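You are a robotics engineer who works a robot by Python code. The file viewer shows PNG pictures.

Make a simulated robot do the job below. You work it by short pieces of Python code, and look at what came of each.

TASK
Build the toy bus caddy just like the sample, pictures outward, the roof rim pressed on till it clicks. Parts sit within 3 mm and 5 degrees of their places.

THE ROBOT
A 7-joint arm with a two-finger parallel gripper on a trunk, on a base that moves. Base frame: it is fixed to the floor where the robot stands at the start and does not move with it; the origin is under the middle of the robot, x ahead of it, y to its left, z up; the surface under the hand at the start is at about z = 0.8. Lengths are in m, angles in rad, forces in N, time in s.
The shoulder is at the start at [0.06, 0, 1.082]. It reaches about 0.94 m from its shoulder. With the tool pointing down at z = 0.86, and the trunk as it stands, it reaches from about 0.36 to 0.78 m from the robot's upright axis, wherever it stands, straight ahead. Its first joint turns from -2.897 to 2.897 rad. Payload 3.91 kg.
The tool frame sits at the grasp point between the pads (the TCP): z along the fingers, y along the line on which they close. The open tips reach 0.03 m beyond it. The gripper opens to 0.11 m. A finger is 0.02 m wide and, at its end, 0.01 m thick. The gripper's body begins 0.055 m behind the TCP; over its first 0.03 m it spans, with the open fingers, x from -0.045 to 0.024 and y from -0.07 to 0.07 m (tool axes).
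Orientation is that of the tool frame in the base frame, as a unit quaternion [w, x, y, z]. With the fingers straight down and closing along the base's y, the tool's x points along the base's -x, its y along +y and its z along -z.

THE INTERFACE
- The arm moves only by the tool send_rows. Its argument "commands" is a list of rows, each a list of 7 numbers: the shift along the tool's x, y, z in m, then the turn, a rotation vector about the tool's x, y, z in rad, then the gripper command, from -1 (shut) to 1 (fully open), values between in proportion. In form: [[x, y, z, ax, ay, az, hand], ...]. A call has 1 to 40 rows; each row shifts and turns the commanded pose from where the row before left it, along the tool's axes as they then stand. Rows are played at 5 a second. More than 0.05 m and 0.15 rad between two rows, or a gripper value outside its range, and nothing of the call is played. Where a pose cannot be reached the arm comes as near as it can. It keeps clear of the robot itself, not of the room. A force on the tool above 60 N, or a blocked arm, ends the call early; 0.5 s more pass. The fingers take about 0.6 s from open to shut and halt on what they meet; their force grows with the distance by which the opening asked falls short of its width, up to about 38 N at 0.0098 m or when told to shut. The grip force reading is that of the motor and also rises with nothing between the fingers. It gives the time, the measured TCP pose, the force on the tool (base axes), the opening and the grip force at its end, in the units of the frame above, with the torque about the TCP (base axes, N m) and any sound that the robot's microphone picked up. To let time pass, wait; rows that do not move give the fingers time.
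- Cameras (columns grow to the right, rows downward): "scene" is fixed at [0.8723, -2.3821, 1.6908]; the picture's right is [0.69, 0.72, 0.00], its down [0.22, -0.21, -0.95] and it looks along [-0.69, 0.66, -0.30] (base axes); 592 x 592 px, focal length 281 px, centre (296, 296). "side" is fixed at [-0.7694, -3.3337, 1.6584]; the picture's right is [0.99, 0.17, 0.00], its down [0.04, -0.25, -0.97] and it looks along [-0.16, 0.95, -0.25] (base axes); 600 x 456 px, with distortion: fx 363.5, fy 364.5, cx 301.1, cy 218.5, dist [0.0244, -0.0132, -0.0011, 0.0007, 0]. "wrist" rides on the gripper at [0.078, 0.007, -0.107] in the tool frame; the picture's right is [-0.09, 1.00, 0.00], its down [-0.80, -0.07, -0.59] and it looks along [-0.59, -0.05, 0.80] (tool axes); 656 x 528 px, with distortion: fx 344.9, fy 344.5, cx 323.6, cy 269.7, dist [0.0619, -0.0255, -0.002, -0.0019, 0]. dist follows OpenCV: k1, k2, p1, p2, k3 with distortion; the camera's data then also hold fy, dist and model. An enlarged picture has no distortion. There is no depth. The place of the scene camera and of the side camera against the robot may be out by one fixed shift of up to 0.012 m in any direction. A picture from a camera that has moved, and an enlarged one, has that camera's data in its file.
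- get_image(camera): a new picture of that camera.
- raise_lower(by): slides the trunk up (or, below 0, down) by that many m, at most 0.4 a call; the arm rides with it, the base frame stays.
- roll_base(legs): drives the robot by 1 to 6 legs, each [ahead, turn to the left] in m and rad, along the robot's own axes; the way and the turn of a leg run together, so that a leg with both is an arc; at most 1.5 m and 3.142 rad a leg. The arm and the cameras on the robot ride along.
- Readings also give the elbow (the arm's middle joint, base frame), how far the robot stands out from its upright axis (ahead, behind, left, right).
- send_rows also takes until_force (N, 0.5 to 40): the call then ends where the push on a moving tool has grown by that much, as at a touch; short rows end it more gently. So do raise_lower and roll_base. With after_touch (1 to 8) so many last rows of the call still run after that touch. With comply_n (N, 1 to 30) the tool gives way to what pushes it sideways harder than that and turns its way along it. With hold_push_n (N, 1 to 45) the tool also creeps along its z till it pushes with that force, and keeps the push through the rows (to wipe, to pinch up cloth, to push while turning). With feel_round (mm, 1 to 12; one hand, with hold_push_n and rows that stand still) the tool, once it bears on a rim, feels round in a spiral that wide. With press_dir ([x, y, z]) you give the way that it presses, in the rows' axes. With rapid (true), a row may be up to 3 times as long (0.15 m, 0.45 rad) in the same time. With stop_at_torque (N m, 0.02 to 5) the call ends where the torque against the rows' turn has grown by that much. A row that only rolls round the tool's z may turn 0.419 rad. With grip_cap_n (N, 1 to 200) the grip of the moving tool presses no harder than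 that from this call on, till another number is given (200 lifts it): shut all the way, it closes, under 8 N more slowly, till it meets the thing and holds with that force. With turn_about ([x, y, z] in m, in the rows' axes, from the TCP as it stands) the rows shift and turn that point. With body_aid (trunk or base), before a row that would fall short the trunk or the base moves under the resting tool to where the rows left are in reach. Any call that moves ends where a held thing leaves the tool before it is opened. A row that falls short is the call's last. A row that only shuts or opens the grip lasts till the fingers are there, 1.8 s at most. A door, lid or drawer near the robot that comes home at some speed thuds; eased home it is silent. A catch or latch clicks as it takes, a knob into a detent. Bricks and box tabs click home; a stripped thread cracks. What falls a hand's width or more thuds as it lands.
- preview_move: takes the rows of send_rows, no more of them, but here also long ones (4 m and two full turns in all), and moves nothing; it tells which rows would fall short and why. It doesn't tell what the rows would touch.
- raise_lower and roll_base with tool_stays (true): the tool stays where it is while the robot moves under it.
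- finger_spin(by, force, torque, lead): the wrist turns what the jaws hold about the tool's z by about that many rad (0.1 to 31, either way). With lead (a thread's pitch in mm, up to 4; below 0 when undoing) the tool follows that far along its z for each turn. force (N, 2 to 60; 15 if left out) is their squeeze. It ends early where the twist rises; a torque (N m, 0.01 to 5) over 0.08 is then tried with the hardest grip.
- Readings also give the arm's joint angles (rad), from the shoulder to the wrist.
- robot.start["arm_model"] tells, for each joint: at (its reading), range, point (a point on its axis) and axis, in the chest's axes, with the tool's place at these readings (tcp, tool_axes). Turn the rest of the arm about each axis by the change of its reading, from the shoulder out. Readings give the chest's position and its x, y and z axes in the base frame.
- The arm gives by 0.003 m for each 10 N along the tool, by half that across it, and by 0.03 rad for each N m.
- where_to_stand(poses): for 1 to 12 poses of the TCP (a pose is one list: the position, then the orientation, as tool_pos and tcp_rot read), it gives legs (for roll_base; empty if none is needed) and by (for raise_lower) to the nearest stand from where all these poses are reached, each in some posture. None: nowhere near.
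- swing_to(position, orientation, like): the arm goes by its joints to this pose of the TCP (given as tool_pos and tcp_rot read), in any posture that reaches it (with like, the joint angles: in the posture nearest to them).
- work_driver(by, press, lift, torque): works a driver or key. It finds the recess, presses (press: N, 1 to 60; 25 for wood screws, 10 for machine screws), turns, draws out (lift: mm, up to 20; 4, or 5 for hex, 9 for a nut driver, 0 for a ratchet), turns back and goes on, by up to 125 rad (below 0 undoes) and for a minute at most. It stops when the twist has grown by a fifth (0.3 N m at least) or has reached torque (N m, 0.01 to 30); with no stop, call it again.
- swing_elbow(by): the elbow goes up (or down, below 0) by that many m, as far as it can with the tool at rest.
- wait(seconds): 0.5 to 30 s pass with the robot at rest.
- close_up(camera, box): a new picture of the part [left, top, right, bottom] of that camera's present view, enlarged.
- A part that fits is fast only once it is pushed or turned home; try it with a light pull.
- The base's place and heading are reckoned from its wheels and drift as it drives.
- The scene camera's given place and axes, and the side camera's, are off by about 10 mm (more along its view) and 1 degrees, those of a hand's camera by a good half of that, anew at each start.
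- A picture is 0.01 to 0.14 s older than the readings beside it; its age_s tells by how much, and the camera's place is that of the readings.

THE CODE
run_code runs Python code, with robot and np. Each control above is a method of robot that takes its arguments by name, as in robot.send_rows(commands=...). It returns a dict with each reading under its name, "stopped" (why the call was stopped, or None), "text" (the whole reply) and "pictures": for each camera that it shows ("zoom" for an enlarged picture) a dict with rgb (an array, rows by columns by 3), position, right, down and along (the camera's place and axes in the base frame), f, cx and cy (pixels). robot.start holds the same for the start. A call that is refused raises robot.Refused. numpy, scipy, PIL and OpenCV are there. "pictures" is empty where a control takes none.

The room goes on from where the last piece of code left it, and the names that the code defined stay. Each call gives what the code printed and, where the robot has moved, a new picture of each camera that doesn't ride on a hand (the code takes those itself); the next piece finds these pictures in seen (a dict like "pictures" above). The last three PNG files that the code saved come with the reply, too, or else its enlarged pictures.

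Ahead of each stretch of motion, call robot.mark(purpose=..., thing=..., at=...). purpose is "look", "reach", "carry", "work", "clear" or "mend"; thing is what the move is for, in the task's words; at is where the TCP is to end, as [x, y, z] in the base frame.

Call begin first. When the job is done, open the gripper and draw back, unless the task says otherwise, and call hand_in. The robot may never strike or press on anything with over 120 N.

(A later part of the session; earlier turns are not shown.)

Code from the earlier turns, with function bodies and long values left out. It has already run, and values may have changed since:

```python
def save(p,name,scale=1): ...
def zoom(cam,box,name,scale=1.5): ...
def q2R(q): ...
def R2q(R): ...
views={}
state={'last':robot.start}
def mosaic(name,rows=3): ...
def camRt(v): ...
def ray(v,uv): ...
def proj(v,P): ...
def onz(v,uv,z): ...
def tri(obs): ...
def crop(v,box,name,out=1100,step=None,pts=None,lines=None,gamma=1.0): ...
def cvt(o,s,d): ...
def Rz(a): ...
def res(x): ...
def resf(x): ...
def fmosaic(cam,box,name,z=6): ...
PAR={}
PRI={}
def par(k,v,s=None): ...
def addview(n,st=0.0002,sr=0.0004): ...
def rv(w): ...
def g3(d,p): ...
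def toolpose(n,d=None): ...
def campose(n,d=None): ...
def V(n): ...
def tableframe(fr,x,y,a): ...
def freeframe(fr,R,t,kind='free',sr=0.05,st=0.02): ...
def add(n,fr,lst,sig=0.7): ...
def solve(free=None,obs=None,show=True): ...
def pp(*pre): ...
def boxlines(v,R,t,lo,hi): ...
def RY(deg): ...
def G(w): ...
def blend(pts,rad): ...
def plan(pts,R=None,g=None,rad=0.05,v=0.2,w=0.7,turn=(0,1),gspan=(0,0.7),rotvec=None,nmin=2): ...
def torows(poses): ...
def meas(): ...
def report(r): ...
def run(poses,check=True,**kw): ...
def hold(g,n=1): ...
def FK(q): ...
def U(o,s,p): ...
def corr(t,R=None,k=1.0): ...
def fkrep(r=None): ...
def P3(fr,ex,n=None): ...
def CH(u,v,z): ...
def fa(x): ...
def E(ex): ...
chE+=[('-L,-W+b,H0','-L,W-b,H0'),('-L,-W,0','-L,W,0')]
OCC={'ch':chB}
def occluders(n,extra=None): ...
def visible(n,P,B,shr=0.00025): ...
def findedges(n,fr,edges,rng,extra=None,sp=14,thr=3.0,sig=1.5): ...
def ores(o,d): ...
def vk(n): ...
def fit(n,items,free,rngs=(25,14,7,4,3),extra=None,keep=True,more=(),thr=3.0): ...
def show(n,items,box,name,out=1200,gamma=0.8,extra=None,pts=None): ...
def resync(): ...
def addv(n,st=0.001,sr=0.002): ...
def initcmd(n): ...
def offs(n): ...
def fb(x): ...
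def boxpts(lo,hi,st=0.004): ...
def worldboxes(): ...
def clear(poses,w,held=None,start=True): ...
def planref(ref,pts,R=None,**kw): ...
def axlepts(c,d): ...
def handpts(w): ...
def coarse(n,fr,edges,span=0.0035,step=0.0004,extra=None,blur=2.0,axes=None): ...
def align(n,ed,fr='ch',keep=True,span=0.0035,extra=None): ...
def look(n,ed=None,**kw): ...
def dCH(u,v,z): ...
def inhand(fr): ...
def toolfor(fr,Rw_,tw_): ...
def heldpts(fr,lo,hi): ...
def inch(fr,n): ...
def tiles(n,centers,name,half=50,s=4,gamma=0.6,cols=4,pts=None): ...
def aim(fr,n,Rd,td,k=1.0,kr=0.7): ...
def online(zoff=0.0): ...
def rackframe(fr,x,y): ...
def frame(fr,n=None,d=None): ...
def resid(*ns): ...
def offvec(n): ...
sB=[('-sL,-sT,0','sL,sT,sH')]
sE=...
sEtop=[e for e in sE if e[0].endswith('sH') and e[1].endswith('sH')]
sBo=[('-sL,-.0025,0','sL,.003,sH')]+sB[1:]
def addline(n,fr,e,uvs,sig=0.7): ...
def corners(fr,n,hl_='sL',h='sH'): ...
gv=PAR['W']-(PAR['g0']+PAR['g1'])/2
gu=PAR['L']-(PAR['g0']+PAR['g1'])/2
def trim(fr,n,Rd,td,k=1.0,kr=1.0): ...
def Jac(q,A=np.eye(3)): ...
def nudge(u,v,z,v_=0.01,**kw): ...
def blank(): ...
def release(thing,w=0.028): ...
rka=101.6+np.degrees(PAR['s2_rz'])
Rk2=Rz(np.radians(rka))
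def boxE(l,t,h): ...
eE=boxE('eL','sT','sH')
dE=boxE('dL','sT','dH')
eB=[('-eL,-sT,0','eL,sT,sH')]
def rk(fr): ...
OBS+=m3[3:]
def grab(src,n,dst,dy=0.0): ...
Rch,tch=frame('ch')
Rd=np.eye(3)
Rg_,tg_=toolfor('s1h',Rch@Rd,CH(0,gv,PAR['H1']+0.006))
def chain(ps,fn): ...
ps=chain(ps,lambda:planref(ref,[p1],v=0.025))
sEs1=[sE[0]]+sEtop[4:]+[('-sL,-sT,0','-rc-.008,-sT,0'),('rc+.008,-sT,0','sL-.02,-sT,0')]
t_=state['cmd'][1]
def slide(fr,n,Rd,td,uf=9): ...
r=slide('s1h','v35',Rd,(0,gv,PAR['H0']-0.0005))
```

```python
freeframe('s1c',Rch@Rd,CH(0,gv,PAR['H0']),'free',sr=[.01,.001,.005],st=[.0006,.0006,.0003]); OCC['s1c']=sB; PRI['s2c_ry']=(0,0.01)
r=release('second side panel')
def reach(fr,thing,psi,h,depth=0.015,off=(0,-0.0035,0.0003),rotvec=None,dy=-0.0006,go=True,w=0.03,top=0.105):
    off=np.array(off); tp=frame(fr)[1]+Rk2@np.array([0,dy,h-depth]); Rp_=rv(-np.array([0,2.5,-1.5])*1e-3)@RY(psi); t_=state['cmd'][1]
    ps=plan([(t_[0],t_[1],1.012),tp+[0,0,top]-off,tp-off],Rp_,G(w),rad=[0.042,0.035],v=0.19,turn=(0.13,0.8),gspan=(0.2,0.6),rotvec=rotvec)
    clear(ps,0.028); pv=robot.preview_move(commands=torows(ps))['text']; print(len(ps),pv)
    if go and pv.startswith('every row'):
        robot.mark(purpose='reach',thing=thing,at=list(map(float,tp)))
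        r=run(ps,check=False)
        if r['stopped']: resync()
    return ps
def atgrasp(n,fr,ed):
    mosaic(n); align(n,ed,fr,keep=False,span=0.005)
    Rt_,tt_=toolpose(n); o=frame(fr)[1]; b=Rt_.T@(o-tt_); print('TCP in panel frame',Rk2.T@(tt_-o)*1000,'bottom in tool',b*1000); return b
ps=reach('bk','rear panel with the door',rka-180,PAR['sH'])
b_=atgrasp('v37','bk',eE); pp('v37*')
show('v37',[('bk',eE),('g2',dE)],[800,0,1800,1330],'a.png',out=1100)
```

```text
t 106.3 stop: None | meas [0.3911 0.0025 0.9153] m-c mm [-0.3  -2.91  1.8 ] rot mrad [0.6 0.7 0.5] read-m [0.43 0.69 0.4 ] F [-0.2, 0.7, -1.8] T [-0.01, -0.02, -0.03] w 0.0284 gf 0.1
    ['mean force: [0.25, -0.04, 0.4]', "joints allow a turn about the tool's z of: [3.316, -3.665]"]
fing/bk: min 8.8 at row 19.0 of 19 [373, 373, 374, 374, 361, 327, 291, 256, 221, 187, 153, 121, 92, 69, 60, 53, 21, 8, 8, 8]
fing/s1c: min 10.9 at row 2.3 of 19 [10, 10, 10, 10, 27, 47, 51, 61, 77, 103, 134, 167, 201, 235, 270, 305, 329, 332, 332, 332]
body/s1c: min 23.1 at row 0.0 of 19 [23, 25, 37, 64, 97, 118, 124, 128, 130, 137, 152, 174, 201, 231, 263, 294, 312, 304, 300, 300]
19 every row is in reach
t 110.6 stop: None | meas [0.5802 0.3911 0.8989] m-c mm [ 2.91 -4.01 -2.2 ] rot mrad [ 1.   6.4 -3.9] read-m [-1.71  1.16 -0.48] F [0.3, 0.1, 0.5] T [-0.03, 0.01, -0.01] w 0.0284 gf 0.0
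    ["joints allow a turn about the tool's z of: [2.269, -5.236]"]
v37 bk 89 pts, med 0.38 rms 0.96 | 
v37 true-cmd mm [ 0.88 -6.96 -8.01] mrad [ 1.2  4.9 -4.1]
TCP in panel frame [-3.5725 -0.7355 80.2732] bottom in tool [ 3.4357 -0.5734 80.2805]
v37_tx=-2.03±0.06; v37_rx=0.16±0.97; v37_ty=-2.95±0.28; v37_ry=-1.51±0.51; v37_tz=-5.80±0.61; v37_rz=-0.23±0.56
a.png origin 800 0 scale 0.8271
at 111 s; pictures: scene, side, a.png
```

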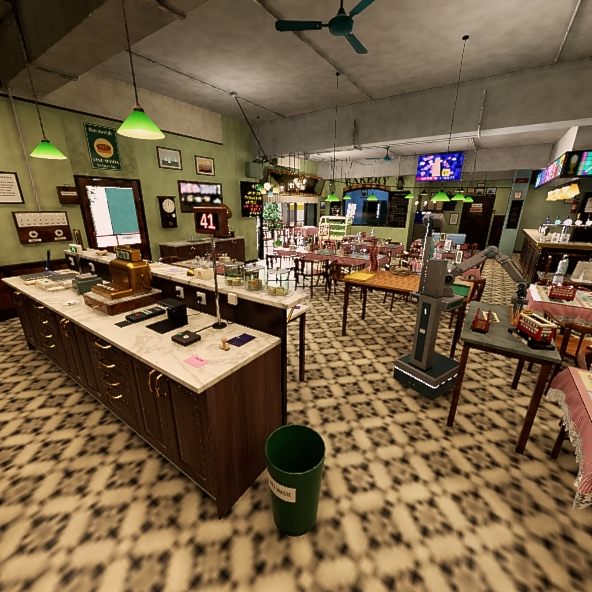

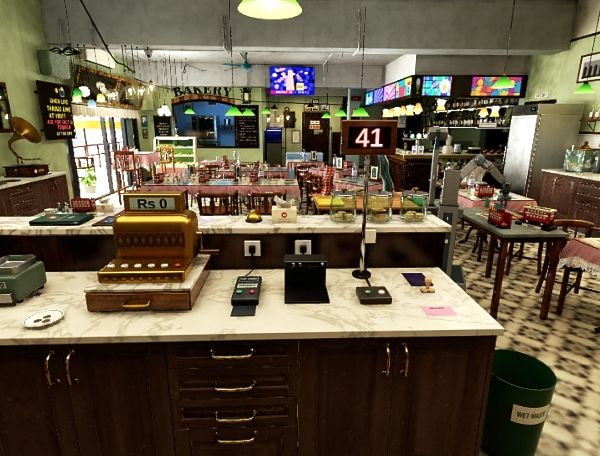

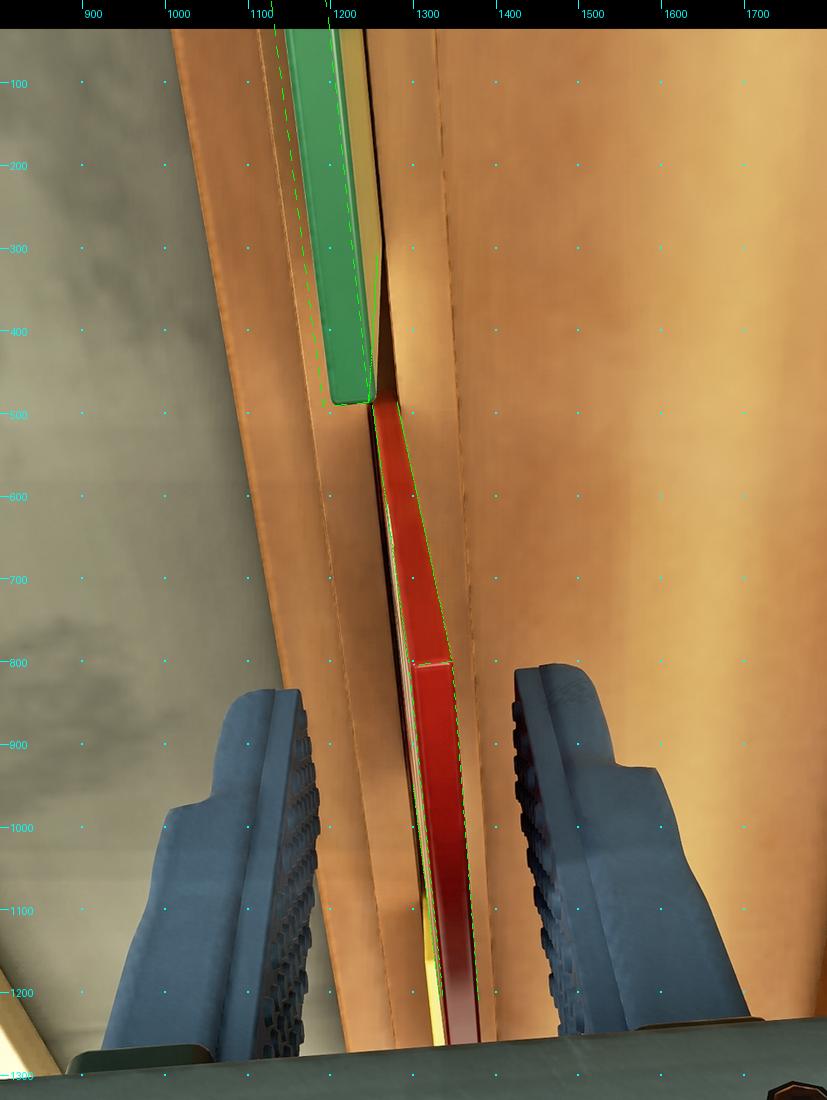

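```python
def repose(n,obs):
    Rn,tn=state['meas']; d=(np.array(views[n]['tp'])-tn)/2
    for k in vk(n): PAR[k]=0.
    for i,c in enumerate('xyz'): par(f'{n}_t{c}',d[i],0.0006)
    solve(vk(n),obs); offs(n)
add('v37','bk',cvt((800,0),0.8271,[('eL,sT,sH',(412,664)),('eL,-sT,sH',(453,659))]),3); repose('v37',[OBS.pop()])
Rt_,tt_=toolpose('v37'); b_=Rt_.T@(frame('bk')[1]-tt_); print(b_*1000)
add('v37','g2',cvt((800,0),0.8271,[('-dL,sT,dH',(331,406)),('-dL,-sT,dH',(377,402))]),1); m=[OBS.pop(),addline('v37','g2',('-dL,-sT,.005','dL,-sT,.005'),[U((800,0),.8271,(363,40)),U((800,0),.8271,(382,230))],1)]
PAR['g2_rx']=0.; solve(rk('g2'),m); pp('g2*')
r=grab('bk','v37','bkh',b_[1]+0.0006); OCC.pop('bk')
def carry(fr,thing,Rd,td,lo,hi,off=(-0.0003,-0.0033,-0.0005),roff=(0,3,0),rotvec=None,zs=(0.962,0.972),go=True,via=(),sink=0.11):
    Rch,tch=frame('ch'); Rg_,tg_=toolfor(fr,Rch@Rd,CH(*td)); Rg_=rv(-np.array(roff)*1e-3)@Rg_
    ref=inhand(fr)[1]; Rs,ts=state['cmd']; p0=ts+Rs@ref; p1=tg_-np.array(off)+Rg_@ref
    ps=planref(ref,[(p0[0],p0[1],zs[0]),*via,(p1[0],p1[1],zs[1]),p1+[0,0,0.012]],Rg_,rad=[0.04]+[0.08]*len(via)+[0.03],v=0.19,turn=(0.22,0.88),rotvec=rotvec)
    ps=chain(ps,lambda:planref(ref,[p1],v=0.025))
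    clear(ps,0.004,heldpts(fr,lo,hi)); pv=robot.preview_move(commands=torows(ps))['text']; print(len(ps),pv)
    if go and pv.startswith('every row'):
        robot.mark(purpose='carry',thing=thing,at=list(map(float,tg_-[0,0,sink])))
        r=run(ps,check=False)
        if r['stopped']: resync()
    return ps
Rd=Rz(np.pi/2); print('picture faces',Rd@[0,1,0])
if 0.0025<r['grip_width']<0.005:
    ps=carry('bkh','rear panel with the door',Rd,(-gu,0,PAR['H1']+0.006),(-.0335,-.002,0),(.0335,.002,.104))
    eBo=[('-eL-.0005,-.0025,0','eL+.0005,.003,sH')]
    look('v38',extra={'bkh':eBo},span=0.005)
    C=corners('bkh','v38','eL')
    show('v38',[('ch',chE),('bkh',eE),('s1c',sEtop),('s2c',sEtop)],[1000,200,2624,1330],'a.png',out=1218,extra={'bkh':eB})
    crop(views['v38'],[1170,370,1370,570],'b.png',out=1000,gamma=0.8)
    tiles('v38',[(1280,780)],'c.png',half=60,s=4,cols=1,gamma=0.8)
```

```text
v37/bk:1.00(1.4)
v37 true-cmd mm [ 0.27 -4.41 -2.17] mrad [ 1.1  6.4 -3.8]
[ 0.7788 -0.3637 86.1075]
v37/g2:1.28(1.8) v37/g2:0.82(0.9)
g2_tx=557.85±0.11; g2_rx=-4.48±1.35; g2_ty=479.57±0.05; g2_rz=10.12±2.84
t 111.1 stop: None | meas [0.5776 0.391  0.8997] m-c mm [ 0.3  -4.17 -1.42] rot mrad [-0.3  8.8 -5.9] read-m [-0.3   1.52 -0.16] F [-0.4, 0.4, 0.4] T [-0.01, 0.07, -0.04] w 0.0032 gf 37.7
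    ['mean force: [0.14, -0.07, 0.17]', "joints allow a turn about the tool's z of: [2.269, -5.236]"]
picture faces [-1.  0.  0.]
held/ch: min 6.4 at row 26.0 of 26 [254, 254, 254, 257, 265, 264, 233, 203, 177, 154, 131, 104, 73, 46, 38, 38, 57, 83, 56, 40, 25, 18, 17, 14, 10, 7, 6]
held/g2: min 16.6 at row 0.0 of 26 [16, 16, 16, 16, 16, 28, 59, 89, 120, 152, 186, 221, 256, 292, 328, 362, 390, 419, 453, 489, 517, 527, 527, 527, 527, 527, 527]
held/s2c: min 8.0 at row 26.0 of 26 [283, 283, 283, 283, 283, 274, 242, 212, 186, 162, 139, 112, 82, 53, 40, 39, 39, 40, 40, 40, 27, 19, 18, 15, 11, 8, 7]
held/s1c: min 8.9 at row 26.0 of 26 [336, 336, 336, 336, 336, 328, 298, 271, 248, 227, 201, 169, 139, 114, 96, 81, 68, 57, 48, 42, 27, 20, 19, 16, 12, 9, 8]
held/table: min 14.4 at row 0.0 of 26 [14, 16, 29, 55, 92, 128, 155, 162, 163, 163, 164, 165, 165, 166, 167, 167, 168, 169, 169, 169, 156, 149, 148, 145, 140, 138, 137]
held/rackbase: min 3.4 at row 0.0 of 26 [3, 5, 18, 44, 81, 117, 144, 151, 152, 153, 155, 161, 171, 186, 203, 222, 243, 266, 295, 327, 350, 354, 354, 353, 351, 350, 350]
26 every row is in reach
t 116.5 stop: None | meas [ 0.4483 -0.0861  1.0231] m-c mm [ 0.74 -2.93 -0.64] rot mrad [-2.5  8.3 -8.6] read-m [ 1.    0.98 -1.03] F [0.7, 0.5, -0.2] T [0.01, 0.05, 0.01] w 0.0032 gf 38.0
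    ["joints allow a turn about the tool's z of: [4.712, -2.269]"]
v38 ch 353 pts, med 0.37 rms 0.68 | 
v38 true-cmd mm [-0.24 -3.53 -0.52] mrad [-2.9  7.8 -7.5]
near [-99.84 -32.92 136.48] far [-99.34  33.79 136.83] mid [-99.59   0.43 136.66] top [-99.39  -0.11 240.24]
a.png origin 1000 200 scale 0.75
b.png origin 1170 370 scale 5.0
at 117 s; pictures: scene, side, a.png, b.png, c.png
```

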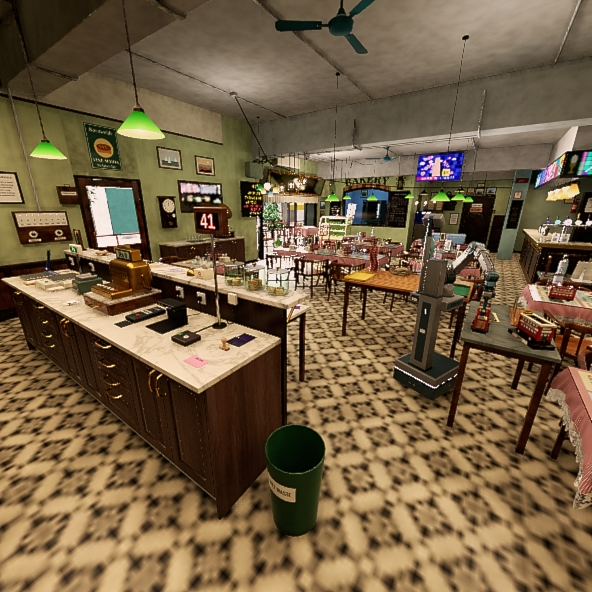

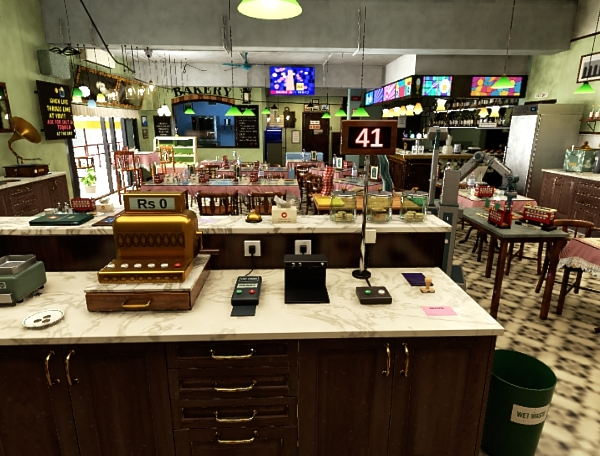

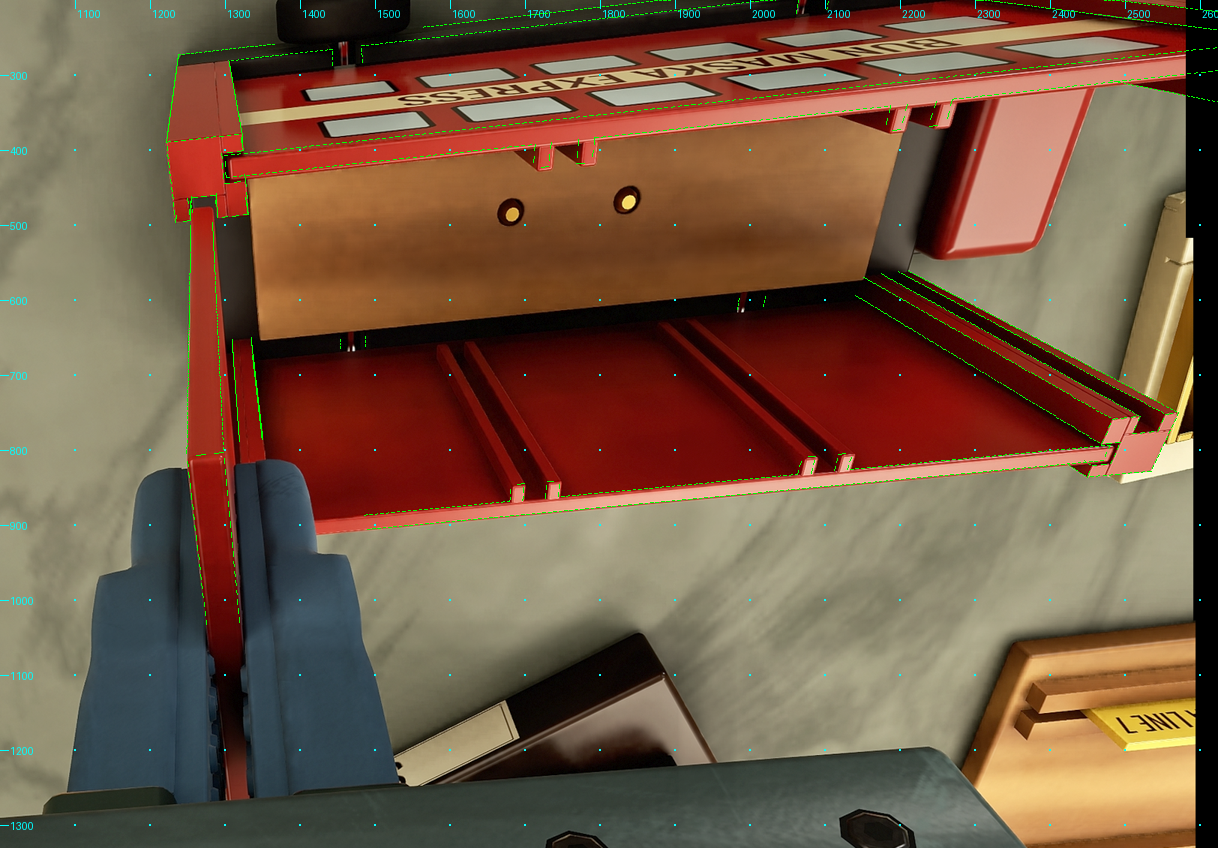

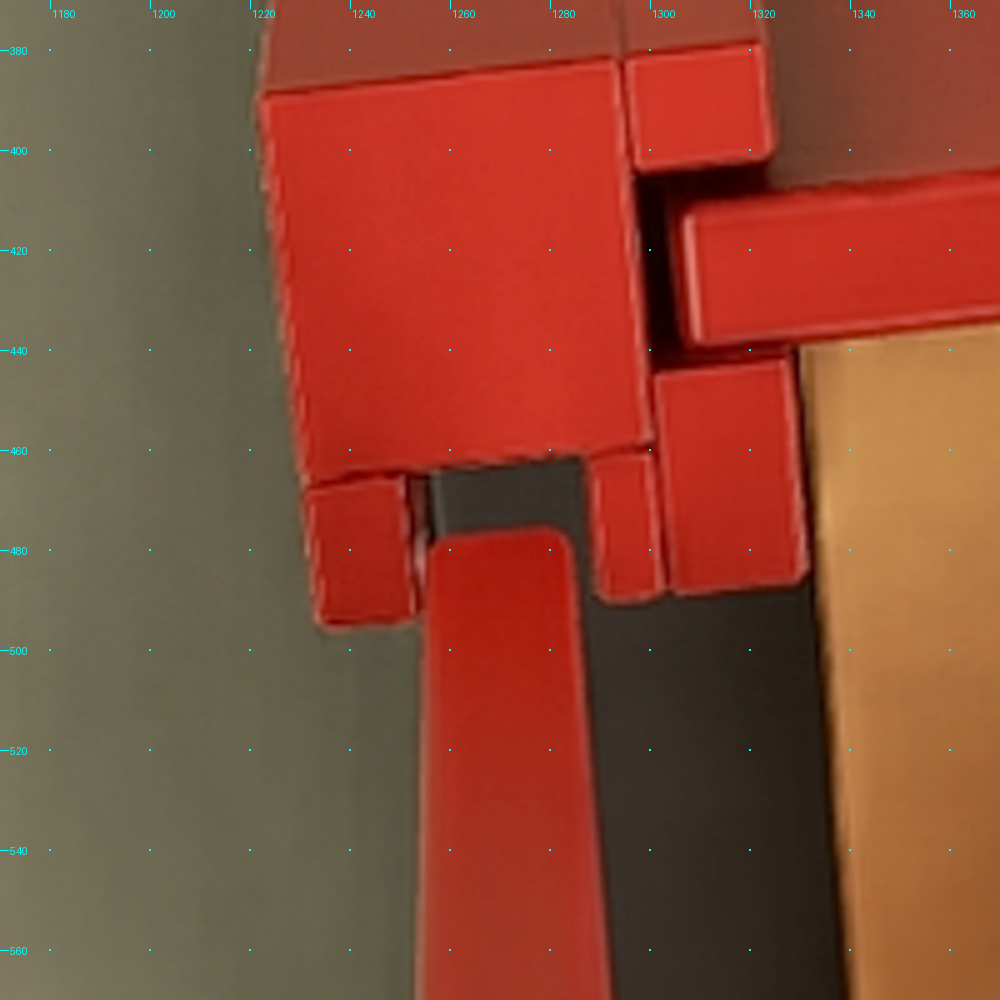

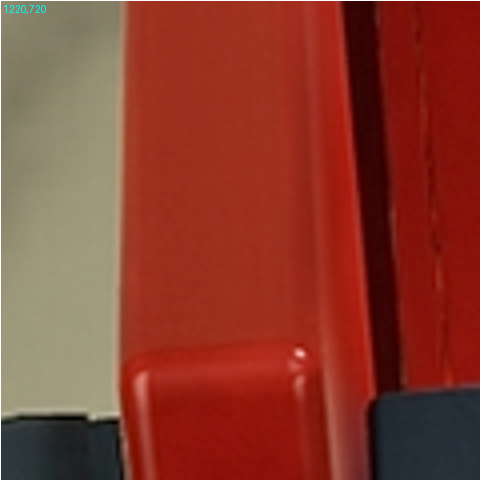

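```python
add('v38','bkh',cvt((1170,370),5,[('eL,sT,0',(429,531)),('eL,-sT,0',(571,519))]),0.5); add('v38','bkh',cvt((1220,720),4,[('eL,sT,sH',(118,354)),('eL,-sT,sH',(322,340))]),1.5)
solve(vk('bkh'),OBS[-2:]); pp('bkh*'); C=corners('bkh','v38','eL')
fit('v38',[('s1c',sEtop),('s2c',sEtop)],vk('s1c')+vk('s2c'),rngs=(6,4,3)); corners('s1c','v38'); corners('s2c','v38')
def feed(C,u,v,ztop,depth=6.5,k=0.85):
    t_=state['cmd'][1]; du,dv=k*(u-C[2,0])*1000,k*(v-C[2,1])*1000; h=(C[2,2]-ztop)*1000; print('feed',du,dv,h)
    r=run(plan([t_+dCH(du,dv,-min(3,h*0.4)),t_+dCH(du,dv,-h-depth)],rad=0.001,v=0.015),check=False,until_force=3)
    if r['stopped']: online(0)
    return r
r=feed(C,-gu,0,PAR['H1'])
look('v39',extra={'bkh':eBo},keep=False,span=0.005); C=corners('bkh','v39','eL'); crop(views['v39'],[1170,370,1370,570],'a.png',out=600,gamma=0.8)
```

```text
v38/bkh:0.36(0.6) v38/bkh:0.75(1.2)
bkh_tx=0.65±0.12; bkh_rx=-0.57±0.82; bkh_ty=0.16±0.06; bkh_ry=-0.29±1.09; bkh_tz=86.05±0.47; bkh_rz=0.13±1.19
near [-99.68 -33.05 136.55] far [-99.17  33.66 136.88] mid [-99.42   0.31 136.71] top [-99.28  -0.2  240.29]
v38 s1c 107 pts, med 0.64 rms 1.03 | v38 s2c 94 pts, med 0.28 rms 0.51 | 
near [-93.04  37.6   25.18] far [95.67 38.14 26.07] mid [ 1.32 37.87 25.62] top [  0.82  37.94 129.2 ]
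near [ 94.98 -38.07  25.67] far [-93.74 -38.35  25.95] mid [  0.62 -38.21  25.81] top [  0.77 -39.03 129.39]
feed 0.19571144079896935 -0.2613076770807598 6.037816910611005
t 118.1 stop: None | meas [ 0.4494 -0.0859  1.0111] m-c mm [ 1.65 -2.97 -0.15] rot mrad [-2.  11.6 -6.7] read-m [ 0.47 -0.71 -0.07] F [-1.7, 0.2, 1.0] T [0.01, 0.13, 0.04] w 0.0032 gf 37.7
    ["joints allow a turn about the tool's z of: [4.712, -2.269]"]
v39 ch 326 pts, med 0.35 rms 0.72 | 
v39 true-cmd mm [ 0.27 -3.78 -0.59] mrad [-1.4 10.6 -7.1]
near [-99.64 -33.56 123.87] far [-99.16  33.16 124.36] mid [-99.4   -0.2  124.11] top [-99.46  -0.97 227.69]
a.png origin 1170 370 scale 3.0
at 118 s; pictures: scene, side, a.png
```

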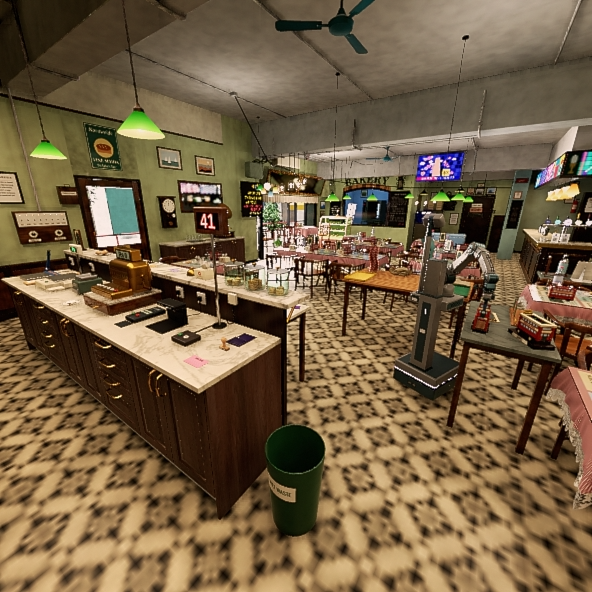

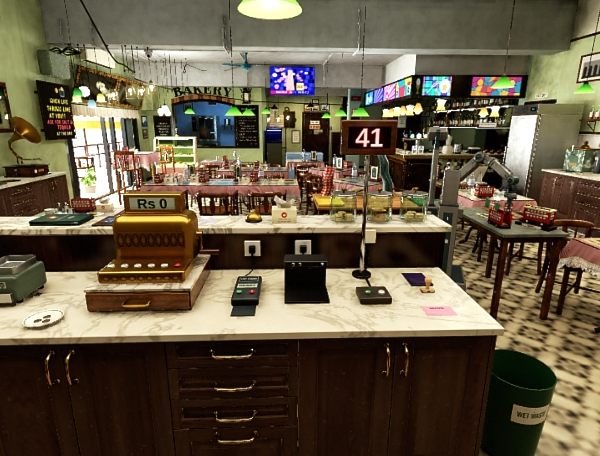

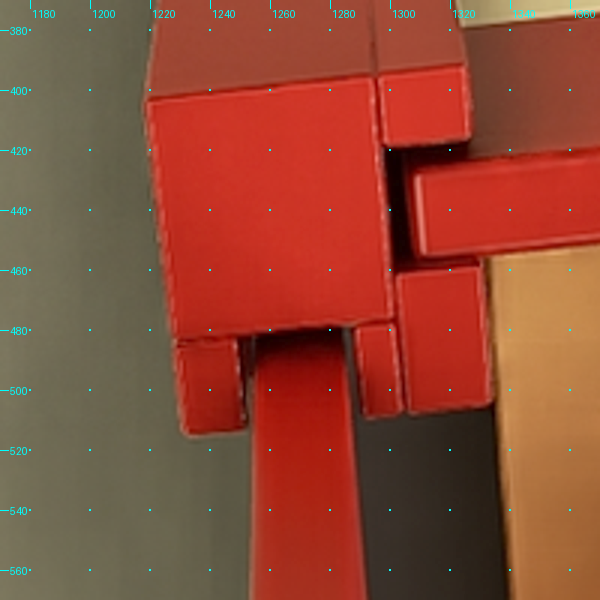

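```python
r=slide('bkh','v39',Rd,(-gu,0.0003,PAR['H0']-0.0005))
look('v40',extra={'bkh':eBo},keep=False,span=0.005); C=corners('bkh','v40','eL')
zoom('side',[484,200,520,230],'a.png',1.3)
```

```text
trim mm [  0.21   0.5  -99.03] mrad [-4.4  0.3  4.4]
t 122.8 stop: None | meas [ 0.4466 -0.0857  0.9139] m-c mm [-0.31 -2.83  1.71] rot mrad [ 1.3  6.8 -3.4] read-m [ 0.54  0.78 -1.81] F [-1.5, -0.8, 8.6] T [-0.07, 0.11, -0.02] w 0.0032 gf 37.8
    ["joints allow a turn about the tool's z of: [4.712, -2.269]"]
v40 ch 157 pts, med 0.39 rms 0.82 | 
v40 true-cmd mm [-0.42 -3.36  1.07] mrad [ 0.3  7.  -3.2]
near [-98.54 -32.79  26.76] far [-98.61  33.93  26.7 ] mid [-98.58   0.57  26.73] top [-98.71   0.66 130.31]
at 123 s; pictures: scene, side, a.png
```

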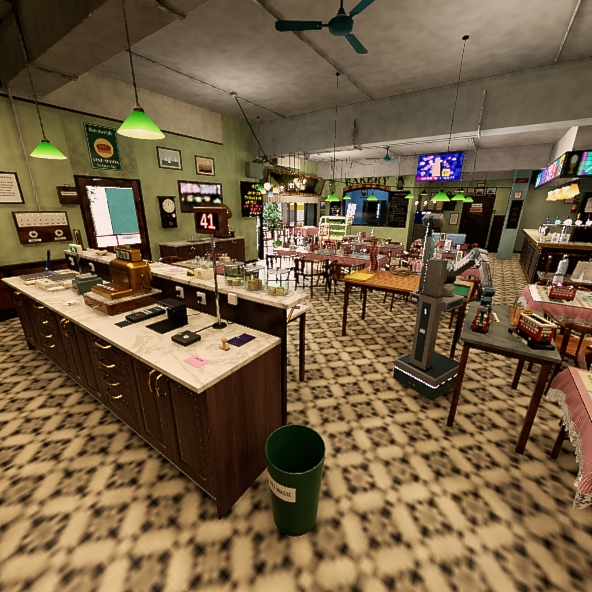

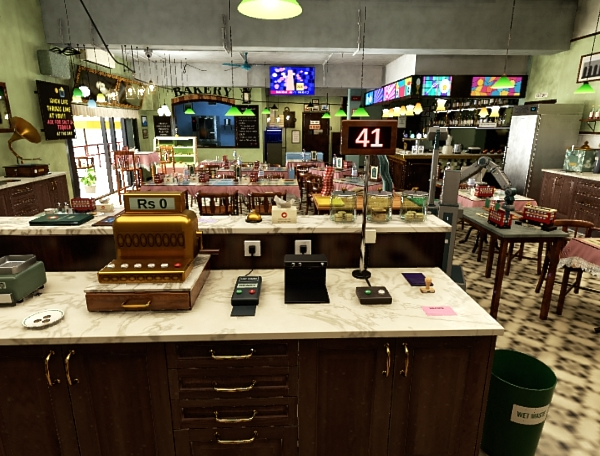

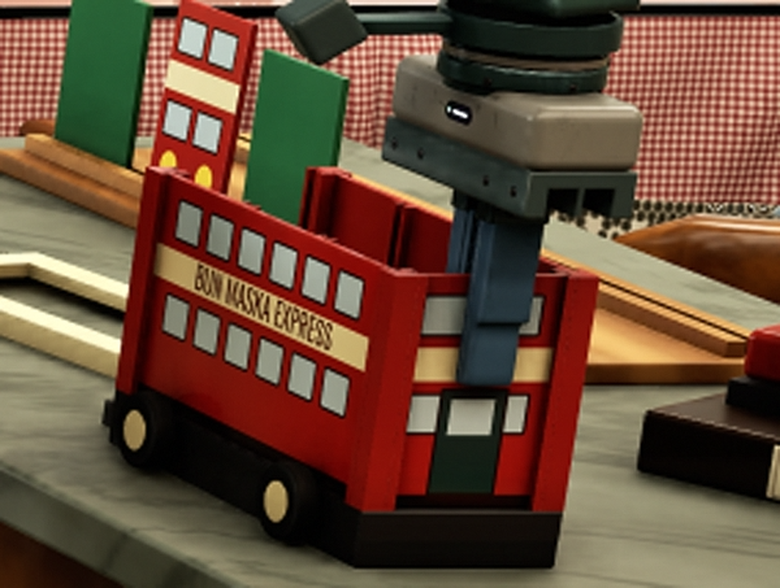

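```python
freeframe('bkc',Rch@Rd,CH(-gu,0,PAR['H0']),'free',sr=[.01,.005,.005],st=[.0006,.0006,.0003]); OCC['bkc']=eB
r=release('rear panel with the door')
def reach(fr,thing,psi,h,depth=0.015,off=(0.0005,-0.004,-0.001),rotvec=None,dy=-0.0006,go=True,w=0.03,top=0.105,roff=(0,5,-3)):
    off=np.array(off); tp=frame(fr)[1]+Rk2@np.array([0,dy,h-depth]); Rp_=rv(-np.array(roff)*1e-3)@RY(psi); t_=state['cmd'][1]
    ps=plan([(t_[0],t_[1],1.012),tp+[0,0,top]-off,tp-off],Rp_,G(w),rad=[0.042,0.035],v=0.19,turn=(0.13,0.8),gspan=(0.2,0.6),rotvec=rotvec)
    clear(ps,0.028); pv=robot.preview_move(commands=torows(ps))['text']; print(len(ps),pv)
    if go and pv.startswith('every row'):
        robot.mark(purpose='reach',thing=thing,at=list(map(float,tp)))
        r=run(ps,check=False)
        if r['stopped']: resync()
    return ps
def atgrasp(n,fr,ed):
    mosaic(n); addv(n,0.001,0.001); Rn,tn=toolpose(n); d=(np.array(views[n]['tp'])-tn)/2
    for i,c in enumerate('xyz'): par(f'{n}_t{c}',d[i],0.001)
    s=coarse(n,fr,ed,span=[.003,.003,0],step=0.0002)
    for i,c in enumerate('xyz'): PAR[f'{n}_t{c}']-=float(s[i])
    fit(n,[(fr,ed)],[n+'_tx',n+'_ty'],rngs=(5,3),keep=False); offs(n)
    Rt_,tt_=toolpose(n); o=frame(fr)[1]; b=Rt_.T@(o-tt_); print('TCP in panel frame',Rk2.T@(tt_-o)*1000,'bottom in tool',b*1000); return b
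ps=reach('ft','front panel with the headlamps',rka,PAR['sH'])
b_=atgrasp('v41','ft',eE)
show('v41',[('ft',eE),('g2',dE)],[900,0,1700,1330],'a.png',out=1000)
```

```text
t 123.8 stop: None | meas [ 0.4465 -0.0857  0.9136] m-c mm [-0.33 -2.83  1.41] rot mrad [ 3.   7.  -3.1] read-m [ 0.56  0.78 -1.71] F [0.6, -0.4, 0.8] T [0.02, 0.01, -0.02] w 0.0281 gf 0.2
    ['mean force: [0.41, 0.24, 0.18]', "joints allow a turn about the tool's z of: [4.712, -2.269]"]
fing/ch: min 18.8 at row 0.0 of 25 [18, 18, 18, 19, 30, 48, 61, 62, 49, 49, 51, 66, 91, 124, 159, 196, 230, 264, 298, 333, 369, 403, 424, 417, 413, 412]
fing/ft: min 8.3 at row 24.7 of 25 [595, 595, 595, 596, 582, 547, 510, 474, 438, 403, 368, 333, 299, 266, 233, 199, 162, 126, 93, 69, 61, 55, 22, 8, 8, 8]
fing/s2c: min 25.3 at row 0.0 of 25 [25, 25, 25, 25, 36, 50, 51, 51, 50, 50, 56, 72, 100, 133, 169, 206, 240, 274, 308, 343, 379, 416, 442, 447, 447, 447]
fing/s1c: min 26.4 at row 0.0 of 25 [26, 26, 26, 27, 40, 59, 68, 74, 83, 91, 104, 125, 151, 179, 210, 241, 274, 307, 340, 375, 411, 446, 472, 477, 477, 477]
fing/bkc: min 8.4 at row 2.3 of 25 [8, 8, 8, 8, 27, 49, 66, 91, 122, 156, 192, 229, 267, 305, 344, 384, 423, 460, 494, 529, 566, 602, 628, 634, 634, 634]
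25 every row is in reach
t 129.3 stop: None | meas [0.5397 0.5689 0.9015] m-c mm [ 1.25 -2.06 -0.9 ] rot mrad [ 2.7  3.2 -3.7] read-m [ 1.17 -0.74 -0.79] F [0.9, -0.5, -1.0] T [0.02, -0.05, 0.01] w 0.0307 gf 0.0
    ["joints allow a turn about the tool's z of: [5.061, -2.443]"]
v41 ft 93 pts, med 1.04 rms 1.38 | 
v41 true-cmd mm [ 0.49 -4.53 -1.29] mrad [ 2.7  3.2 -3.7]
TCP in panel frame [-0.5159 -0.4817 88.2871] bottom in tool [-0.319   0.6842 88.2867]
a.png origin 900 0 scale 0.7519
at 129 s; pictures: scene, side, a.png
```

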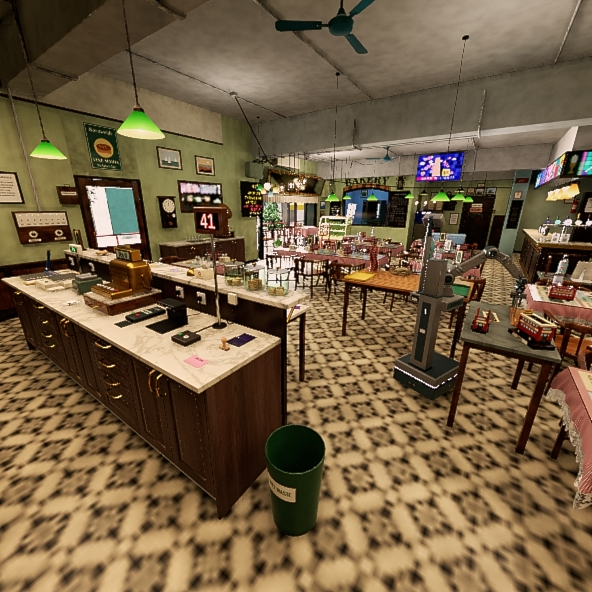

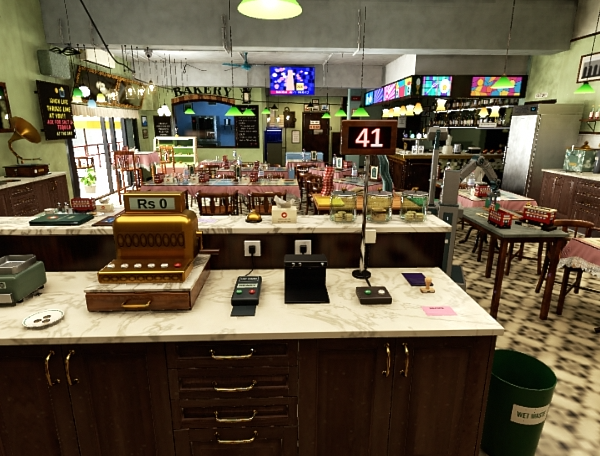

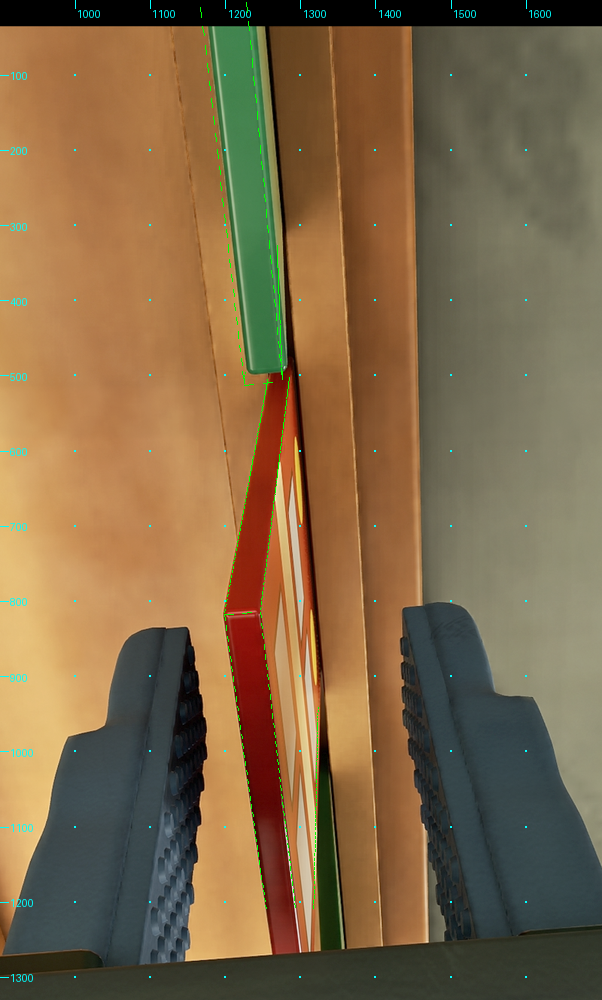

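```python
r=grab('ft','v41','fth',0); OCC.pop('ft')
Rd=Rz(-np.pi/2); print('picture faces',Rd@[0,1,0])
if 0.0025<r['grip_width']<0.005:
    ps=carry('fth','front panel with the headlamps',Rd,(gu,0,PAR['H1']+0.006),(-.0335,-.002,0),(.0335,.002,.104),off=(-0.0003,-0.0035,-0.0005),roff=(-1,7,-5))
    look('v42',extra={'fth':eBo},span=0.005)
    C=corners('fth','v42','eL')
    show('v42',[('ch',chE),('fth',eE),('s1c',sEtop),('s2c',sEtop),('bkc',eE)],[0,200,1600,1330],'a.png',out=1100,extra={'fth':eB})
    crop(views['v42'],[1170,370,1370,570],'b.png',out=1000,gamma=0.8)
    tiles('v42',[(1280,780)],'c.png',half=60,s=4,cols=1,gamma=0.8)
```

```text
t 129.8 stop: None | meas [0.5397 0.569  0.9011] m-c mm [ 1.22 -2.01 -1.32] rot mrad [ 2.2  4.4 -3.5] read-m [ 1.2  -0.89 -0.77] F [-0.7, 0.7, -0.8] T [-0.08, 0.05, 0.01] w 0.003 gf 38.3
    ['mean force: [-0.72, -0.52, 0.2]', "joints allow a turn about the tool's z of: [5.061, -2.443]"]
picture faces [1. 0. 0.]
held/ch: min 6.3 at row 26.0 of 26 [397, 397, 397, 399, 404, 409, 378, 346, 318, 288, 259, 231, 204, 178, 154, 132, 111, 86, 59, 41, 25, 18, 17, 14, 10, 7, 6]
held/g1: min 16.1 at row 0.0 of 26 [16, 16, 16, 16, 16, 28, 59, 87, 114, 141, 169, 199, 229, 260, 292, 325, 358, 393, 431, 468, 496, 507, 507, 507, 506, 506, 506]
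held/g2: min 24.6 at row 0.0 of 26 [24, 24, 24, 24, 24, 29, 48, 59, 63, 67, 74, 81, 96, 118, 144, 172, 203, 236, 273, 310, 338, 347, 347, 347, 346, 346, 346]
held/s2c: min 10.1 at row 26.0 of 26 [436, 436, 436, 436, 436, 426, 391, 358, 328, 298, 269, 241, 214, 188, 164, 141, 121, 95, 67, 46, 28, 21, 20, 17, 13, 10, 10]
held/s1c: min 10.0 at row 26.0 of 26 [471, 471, 471, 471, 471, 461, 426, 392, 361, 330, 300, 271, 242, 214, 187, 160, 134, 104, 72, 46, 27, 20, 19, 16, 13, 10, 9]
held/table: min 13.5 at row 0.0 of 26 [13, 15, 28, 55, 91, 128, 155, 162, 163, 163, 164, 165, 165, 166, 167, 167, 168, 168, 169, 169, 156, 148, 147, 145, 140, 137, 136]
held/rackbase: min 2.5 at row 0.0 of 26 [2, 4, 17, 44, 80, 117, 144, 151, 152, 153, 154, 157, 160, 164, 168, 174, 181, 189, 200, 215, 228, 225, 225, 223, 220, 219, 218]
26 every row is in reach
t 135.3 stop: None | meas [0.4118 0.1102 1.0241] m-c mm [ 1.77 -1.67 -1.82] rot mrad [ 2.6  6.6 -0.1] read-m [0.17 0.11 0.17] F [-0.2, 0.2, 0.3] T [0.04, 0.02, -0.02] w 0.003 gf 38.1
    ["joints allow a turn about the tool's z of: [4.712, -2.443]"]
v42 ch 279 pts, med 0.54 rms 0.84 | 
v42 true-cmd mm [ 1.48 -2.6  -1.88] mrad [ 1.9  6.4 -0.3]
near [ 99.84  31.34 135.26] far [100.15 -35.37 135.34] mid [ 99.99  -2.01 135.3 ] top [ 99.71  -1.9  238.88]
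a.png origin 0 200 scale 0.6875
b.png origin 1170 370 scale 5.0
at 135 s; pictures: scene, side, a.png, b.png, c.png
```

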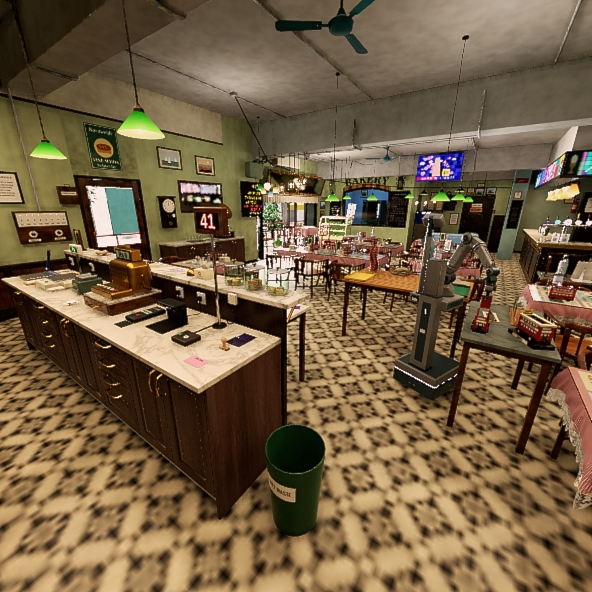

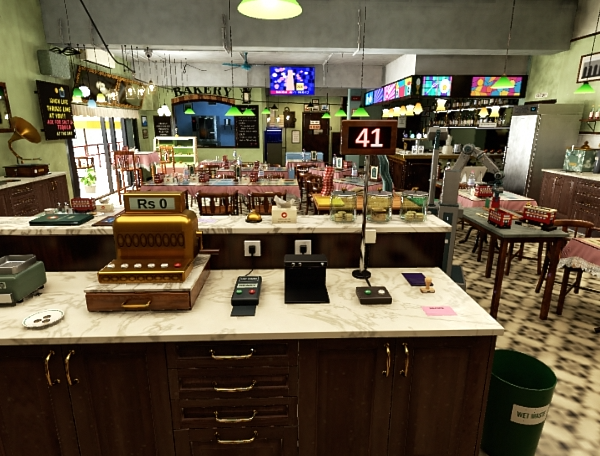

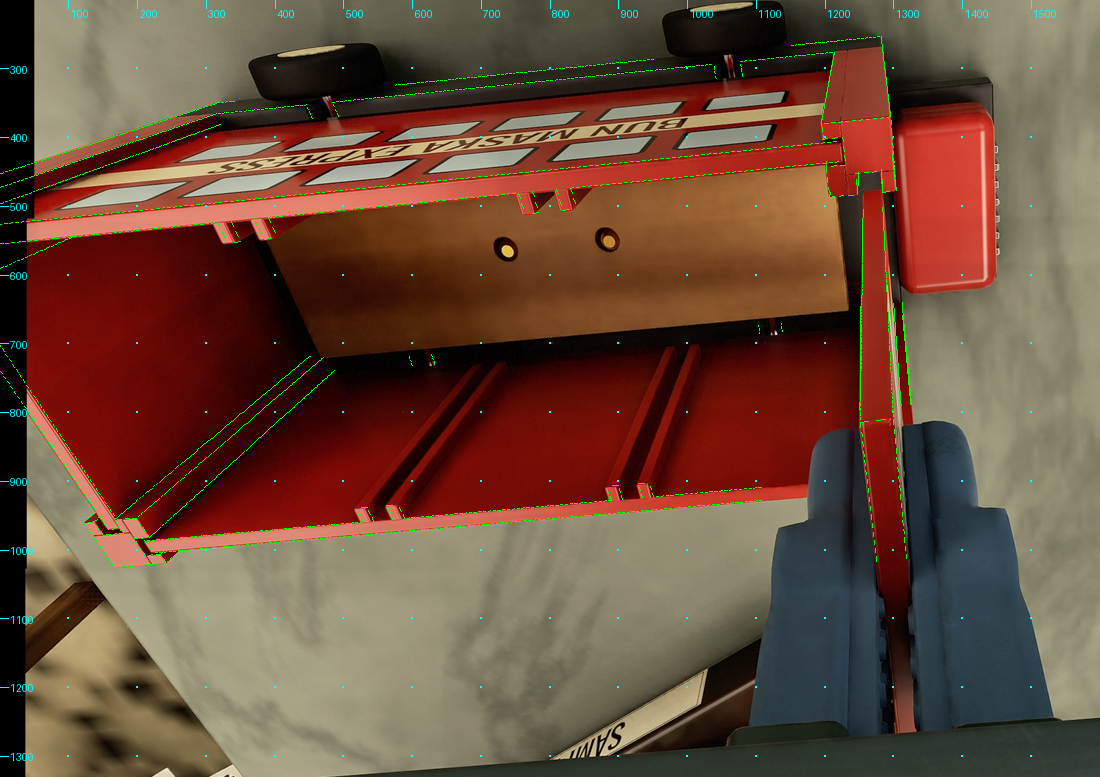

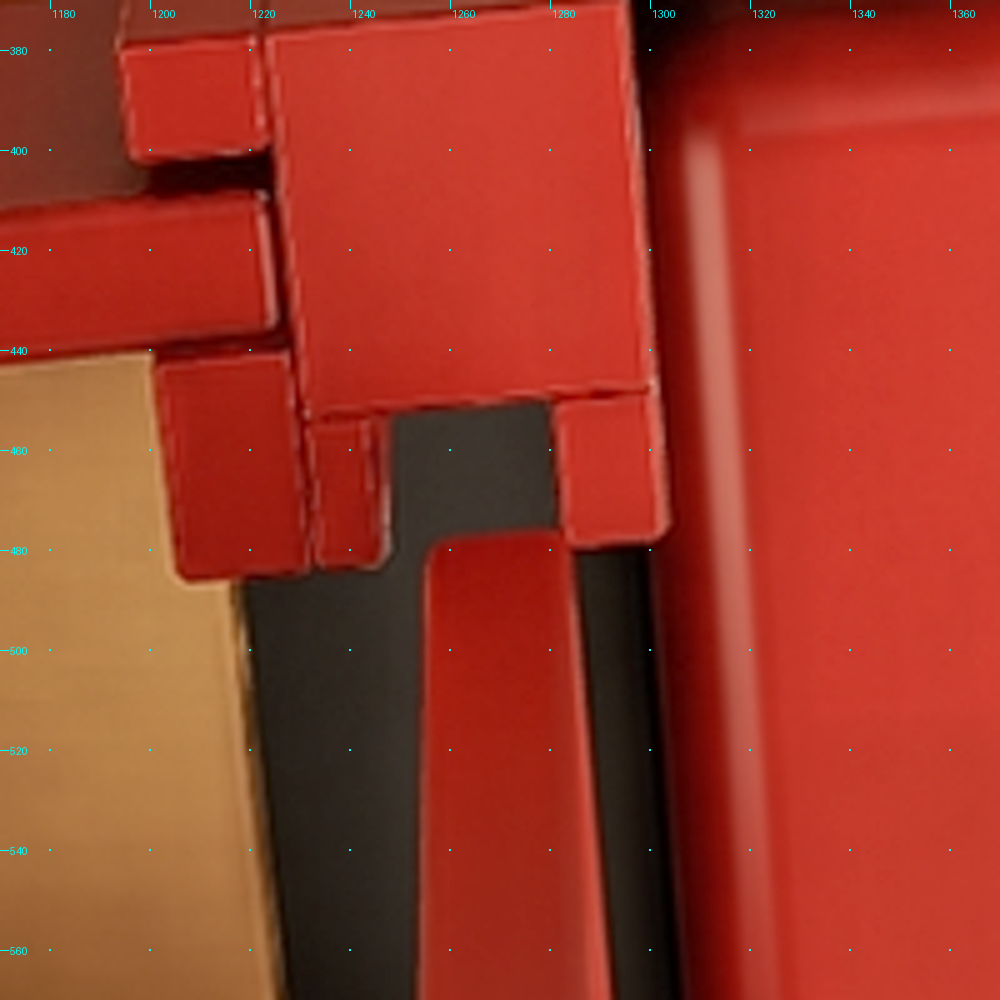

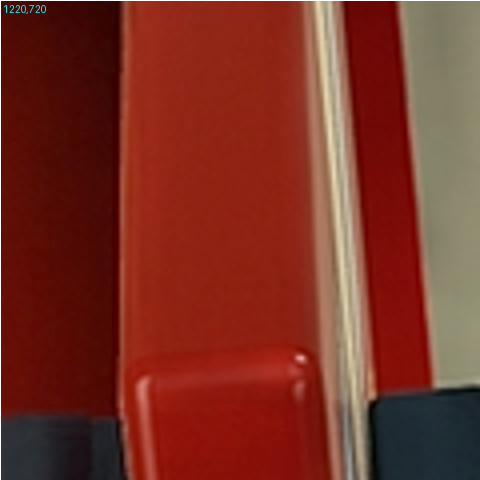

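```python
add('v42','fth',cvt((1170,370),5,[('-eL,-sT,0',(426,535)),('-eL,sT,0',(569,523))]),0.5); add('v42','fth',cvt((1220,720),4,[('-eL,-sT,sH',(120,359)),('-eL,sT,sH',(322,345))]),1.5)
solve(vk('fth'),OBS[-2:]); pp('fth*'); C=corners('fth','v42','eL')
r=nudge(0.9*(gu-C[2,0])*1000,0.9*(0-C[2,1])*1000,-(C[2,2]-PAR['H1'])*1000+2.2,until_force=3)
if r['stopped']: online(-0.001)
look('v43',extra={'fth':eBo},keep=False,span=0.005); C=corners('fth','v43','eL')
if abs(C[2,0]-gu)<0.001 and abs(C[2,1])<0.001 and not r['stopped']:
    r=feed(C,gu,0,PAR['H1'])
    look('v44',extra={'fth':eBo},keep=False,span=0.005); C=corners('fth','v44','eL'); crop(views['v44'],[1170,370,1370,570],'a.png',out=600,gamma=0.8)
else: blank()
```

```text
v42/fth:0.52(0.8) v42/fth:0.88(1.3)
fth_tx=0.11±0.12; fth_rx=-0.24±0.85; fth_ty=0.06±0.07; fth_ry=0.06±1.09; fth_tz=88.11±0.48; fth_rz=0.08±1.19
near [ 99.9   31.78 135.44] far [100.2  -34.94 135.51] mid [100.05  -1.58 135.48] top [ 99.75  -1.47 239.05]
t 136.4 stop: None | meas [0.4114 0.1092 1.0224] m-c mm [ 2.57 -1.62 -0.94] rot mrad [ 2.9  4.5 -1.6] read-m [-0.27 -0.32 -1.6 ] F [-0.3, 0.1, 0.3] T [0.03, 0.03, -0.02] w 0.003 gf 37.6
    ["joints allow a turn about the tool's z of: [4.712, -2.443]"]
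dq [ 5.  5. -2.  4.  3. -7. -9.] ideal [ 3.8  3.1  0.   5.1  2.9 -7.8 -6.3]
v43 ch 277 pts, med 0.54 rms 0.78 | 
v43 true-cmd mm [ 1.53 -3.31 -1.84] mrad [ 2.7  6.2 -0.7]
near [ 98.51  33.25 132.87] far [ 98.79 -33.47 132.96] mid [ 98.65  -0.11 132.91] top [ 98.26   0.04 236.49]
feed 0.464344625123711 0.0915308997737451 2.239058652634296
t 138.0 stop: None | meas [0.411  0.1087 1.0135] m-c mm [ 2.36 -2.55 -1.07] rot mrad [ 3.   1.5 -1.5] read-m [-1.89  0.66 -0.13] F [0.4, 0.2, 0.4] T [-0.02, -0.12, -0.01] w 0.003 gf 37.9
    ["joints allow a turn about the tool's z of: [4.712, -2.443]"]
v44 ch 264 pts, med 0.58 rms 0.83 | 
v44 true-cmd mm [ 0.72 -2.99 -1.16] mrad [ 1.7  3.3 -0.6]
near [ 99.29  33.85 124.72] far [ 99.57 -32.86 124.99] mid [ 99.43   0.49 124.86] top [ 99.2    0.91 228.44]
a.png origin 1170 370 scale 3.0
at 138 s; pictures: scene, side, a.png
```

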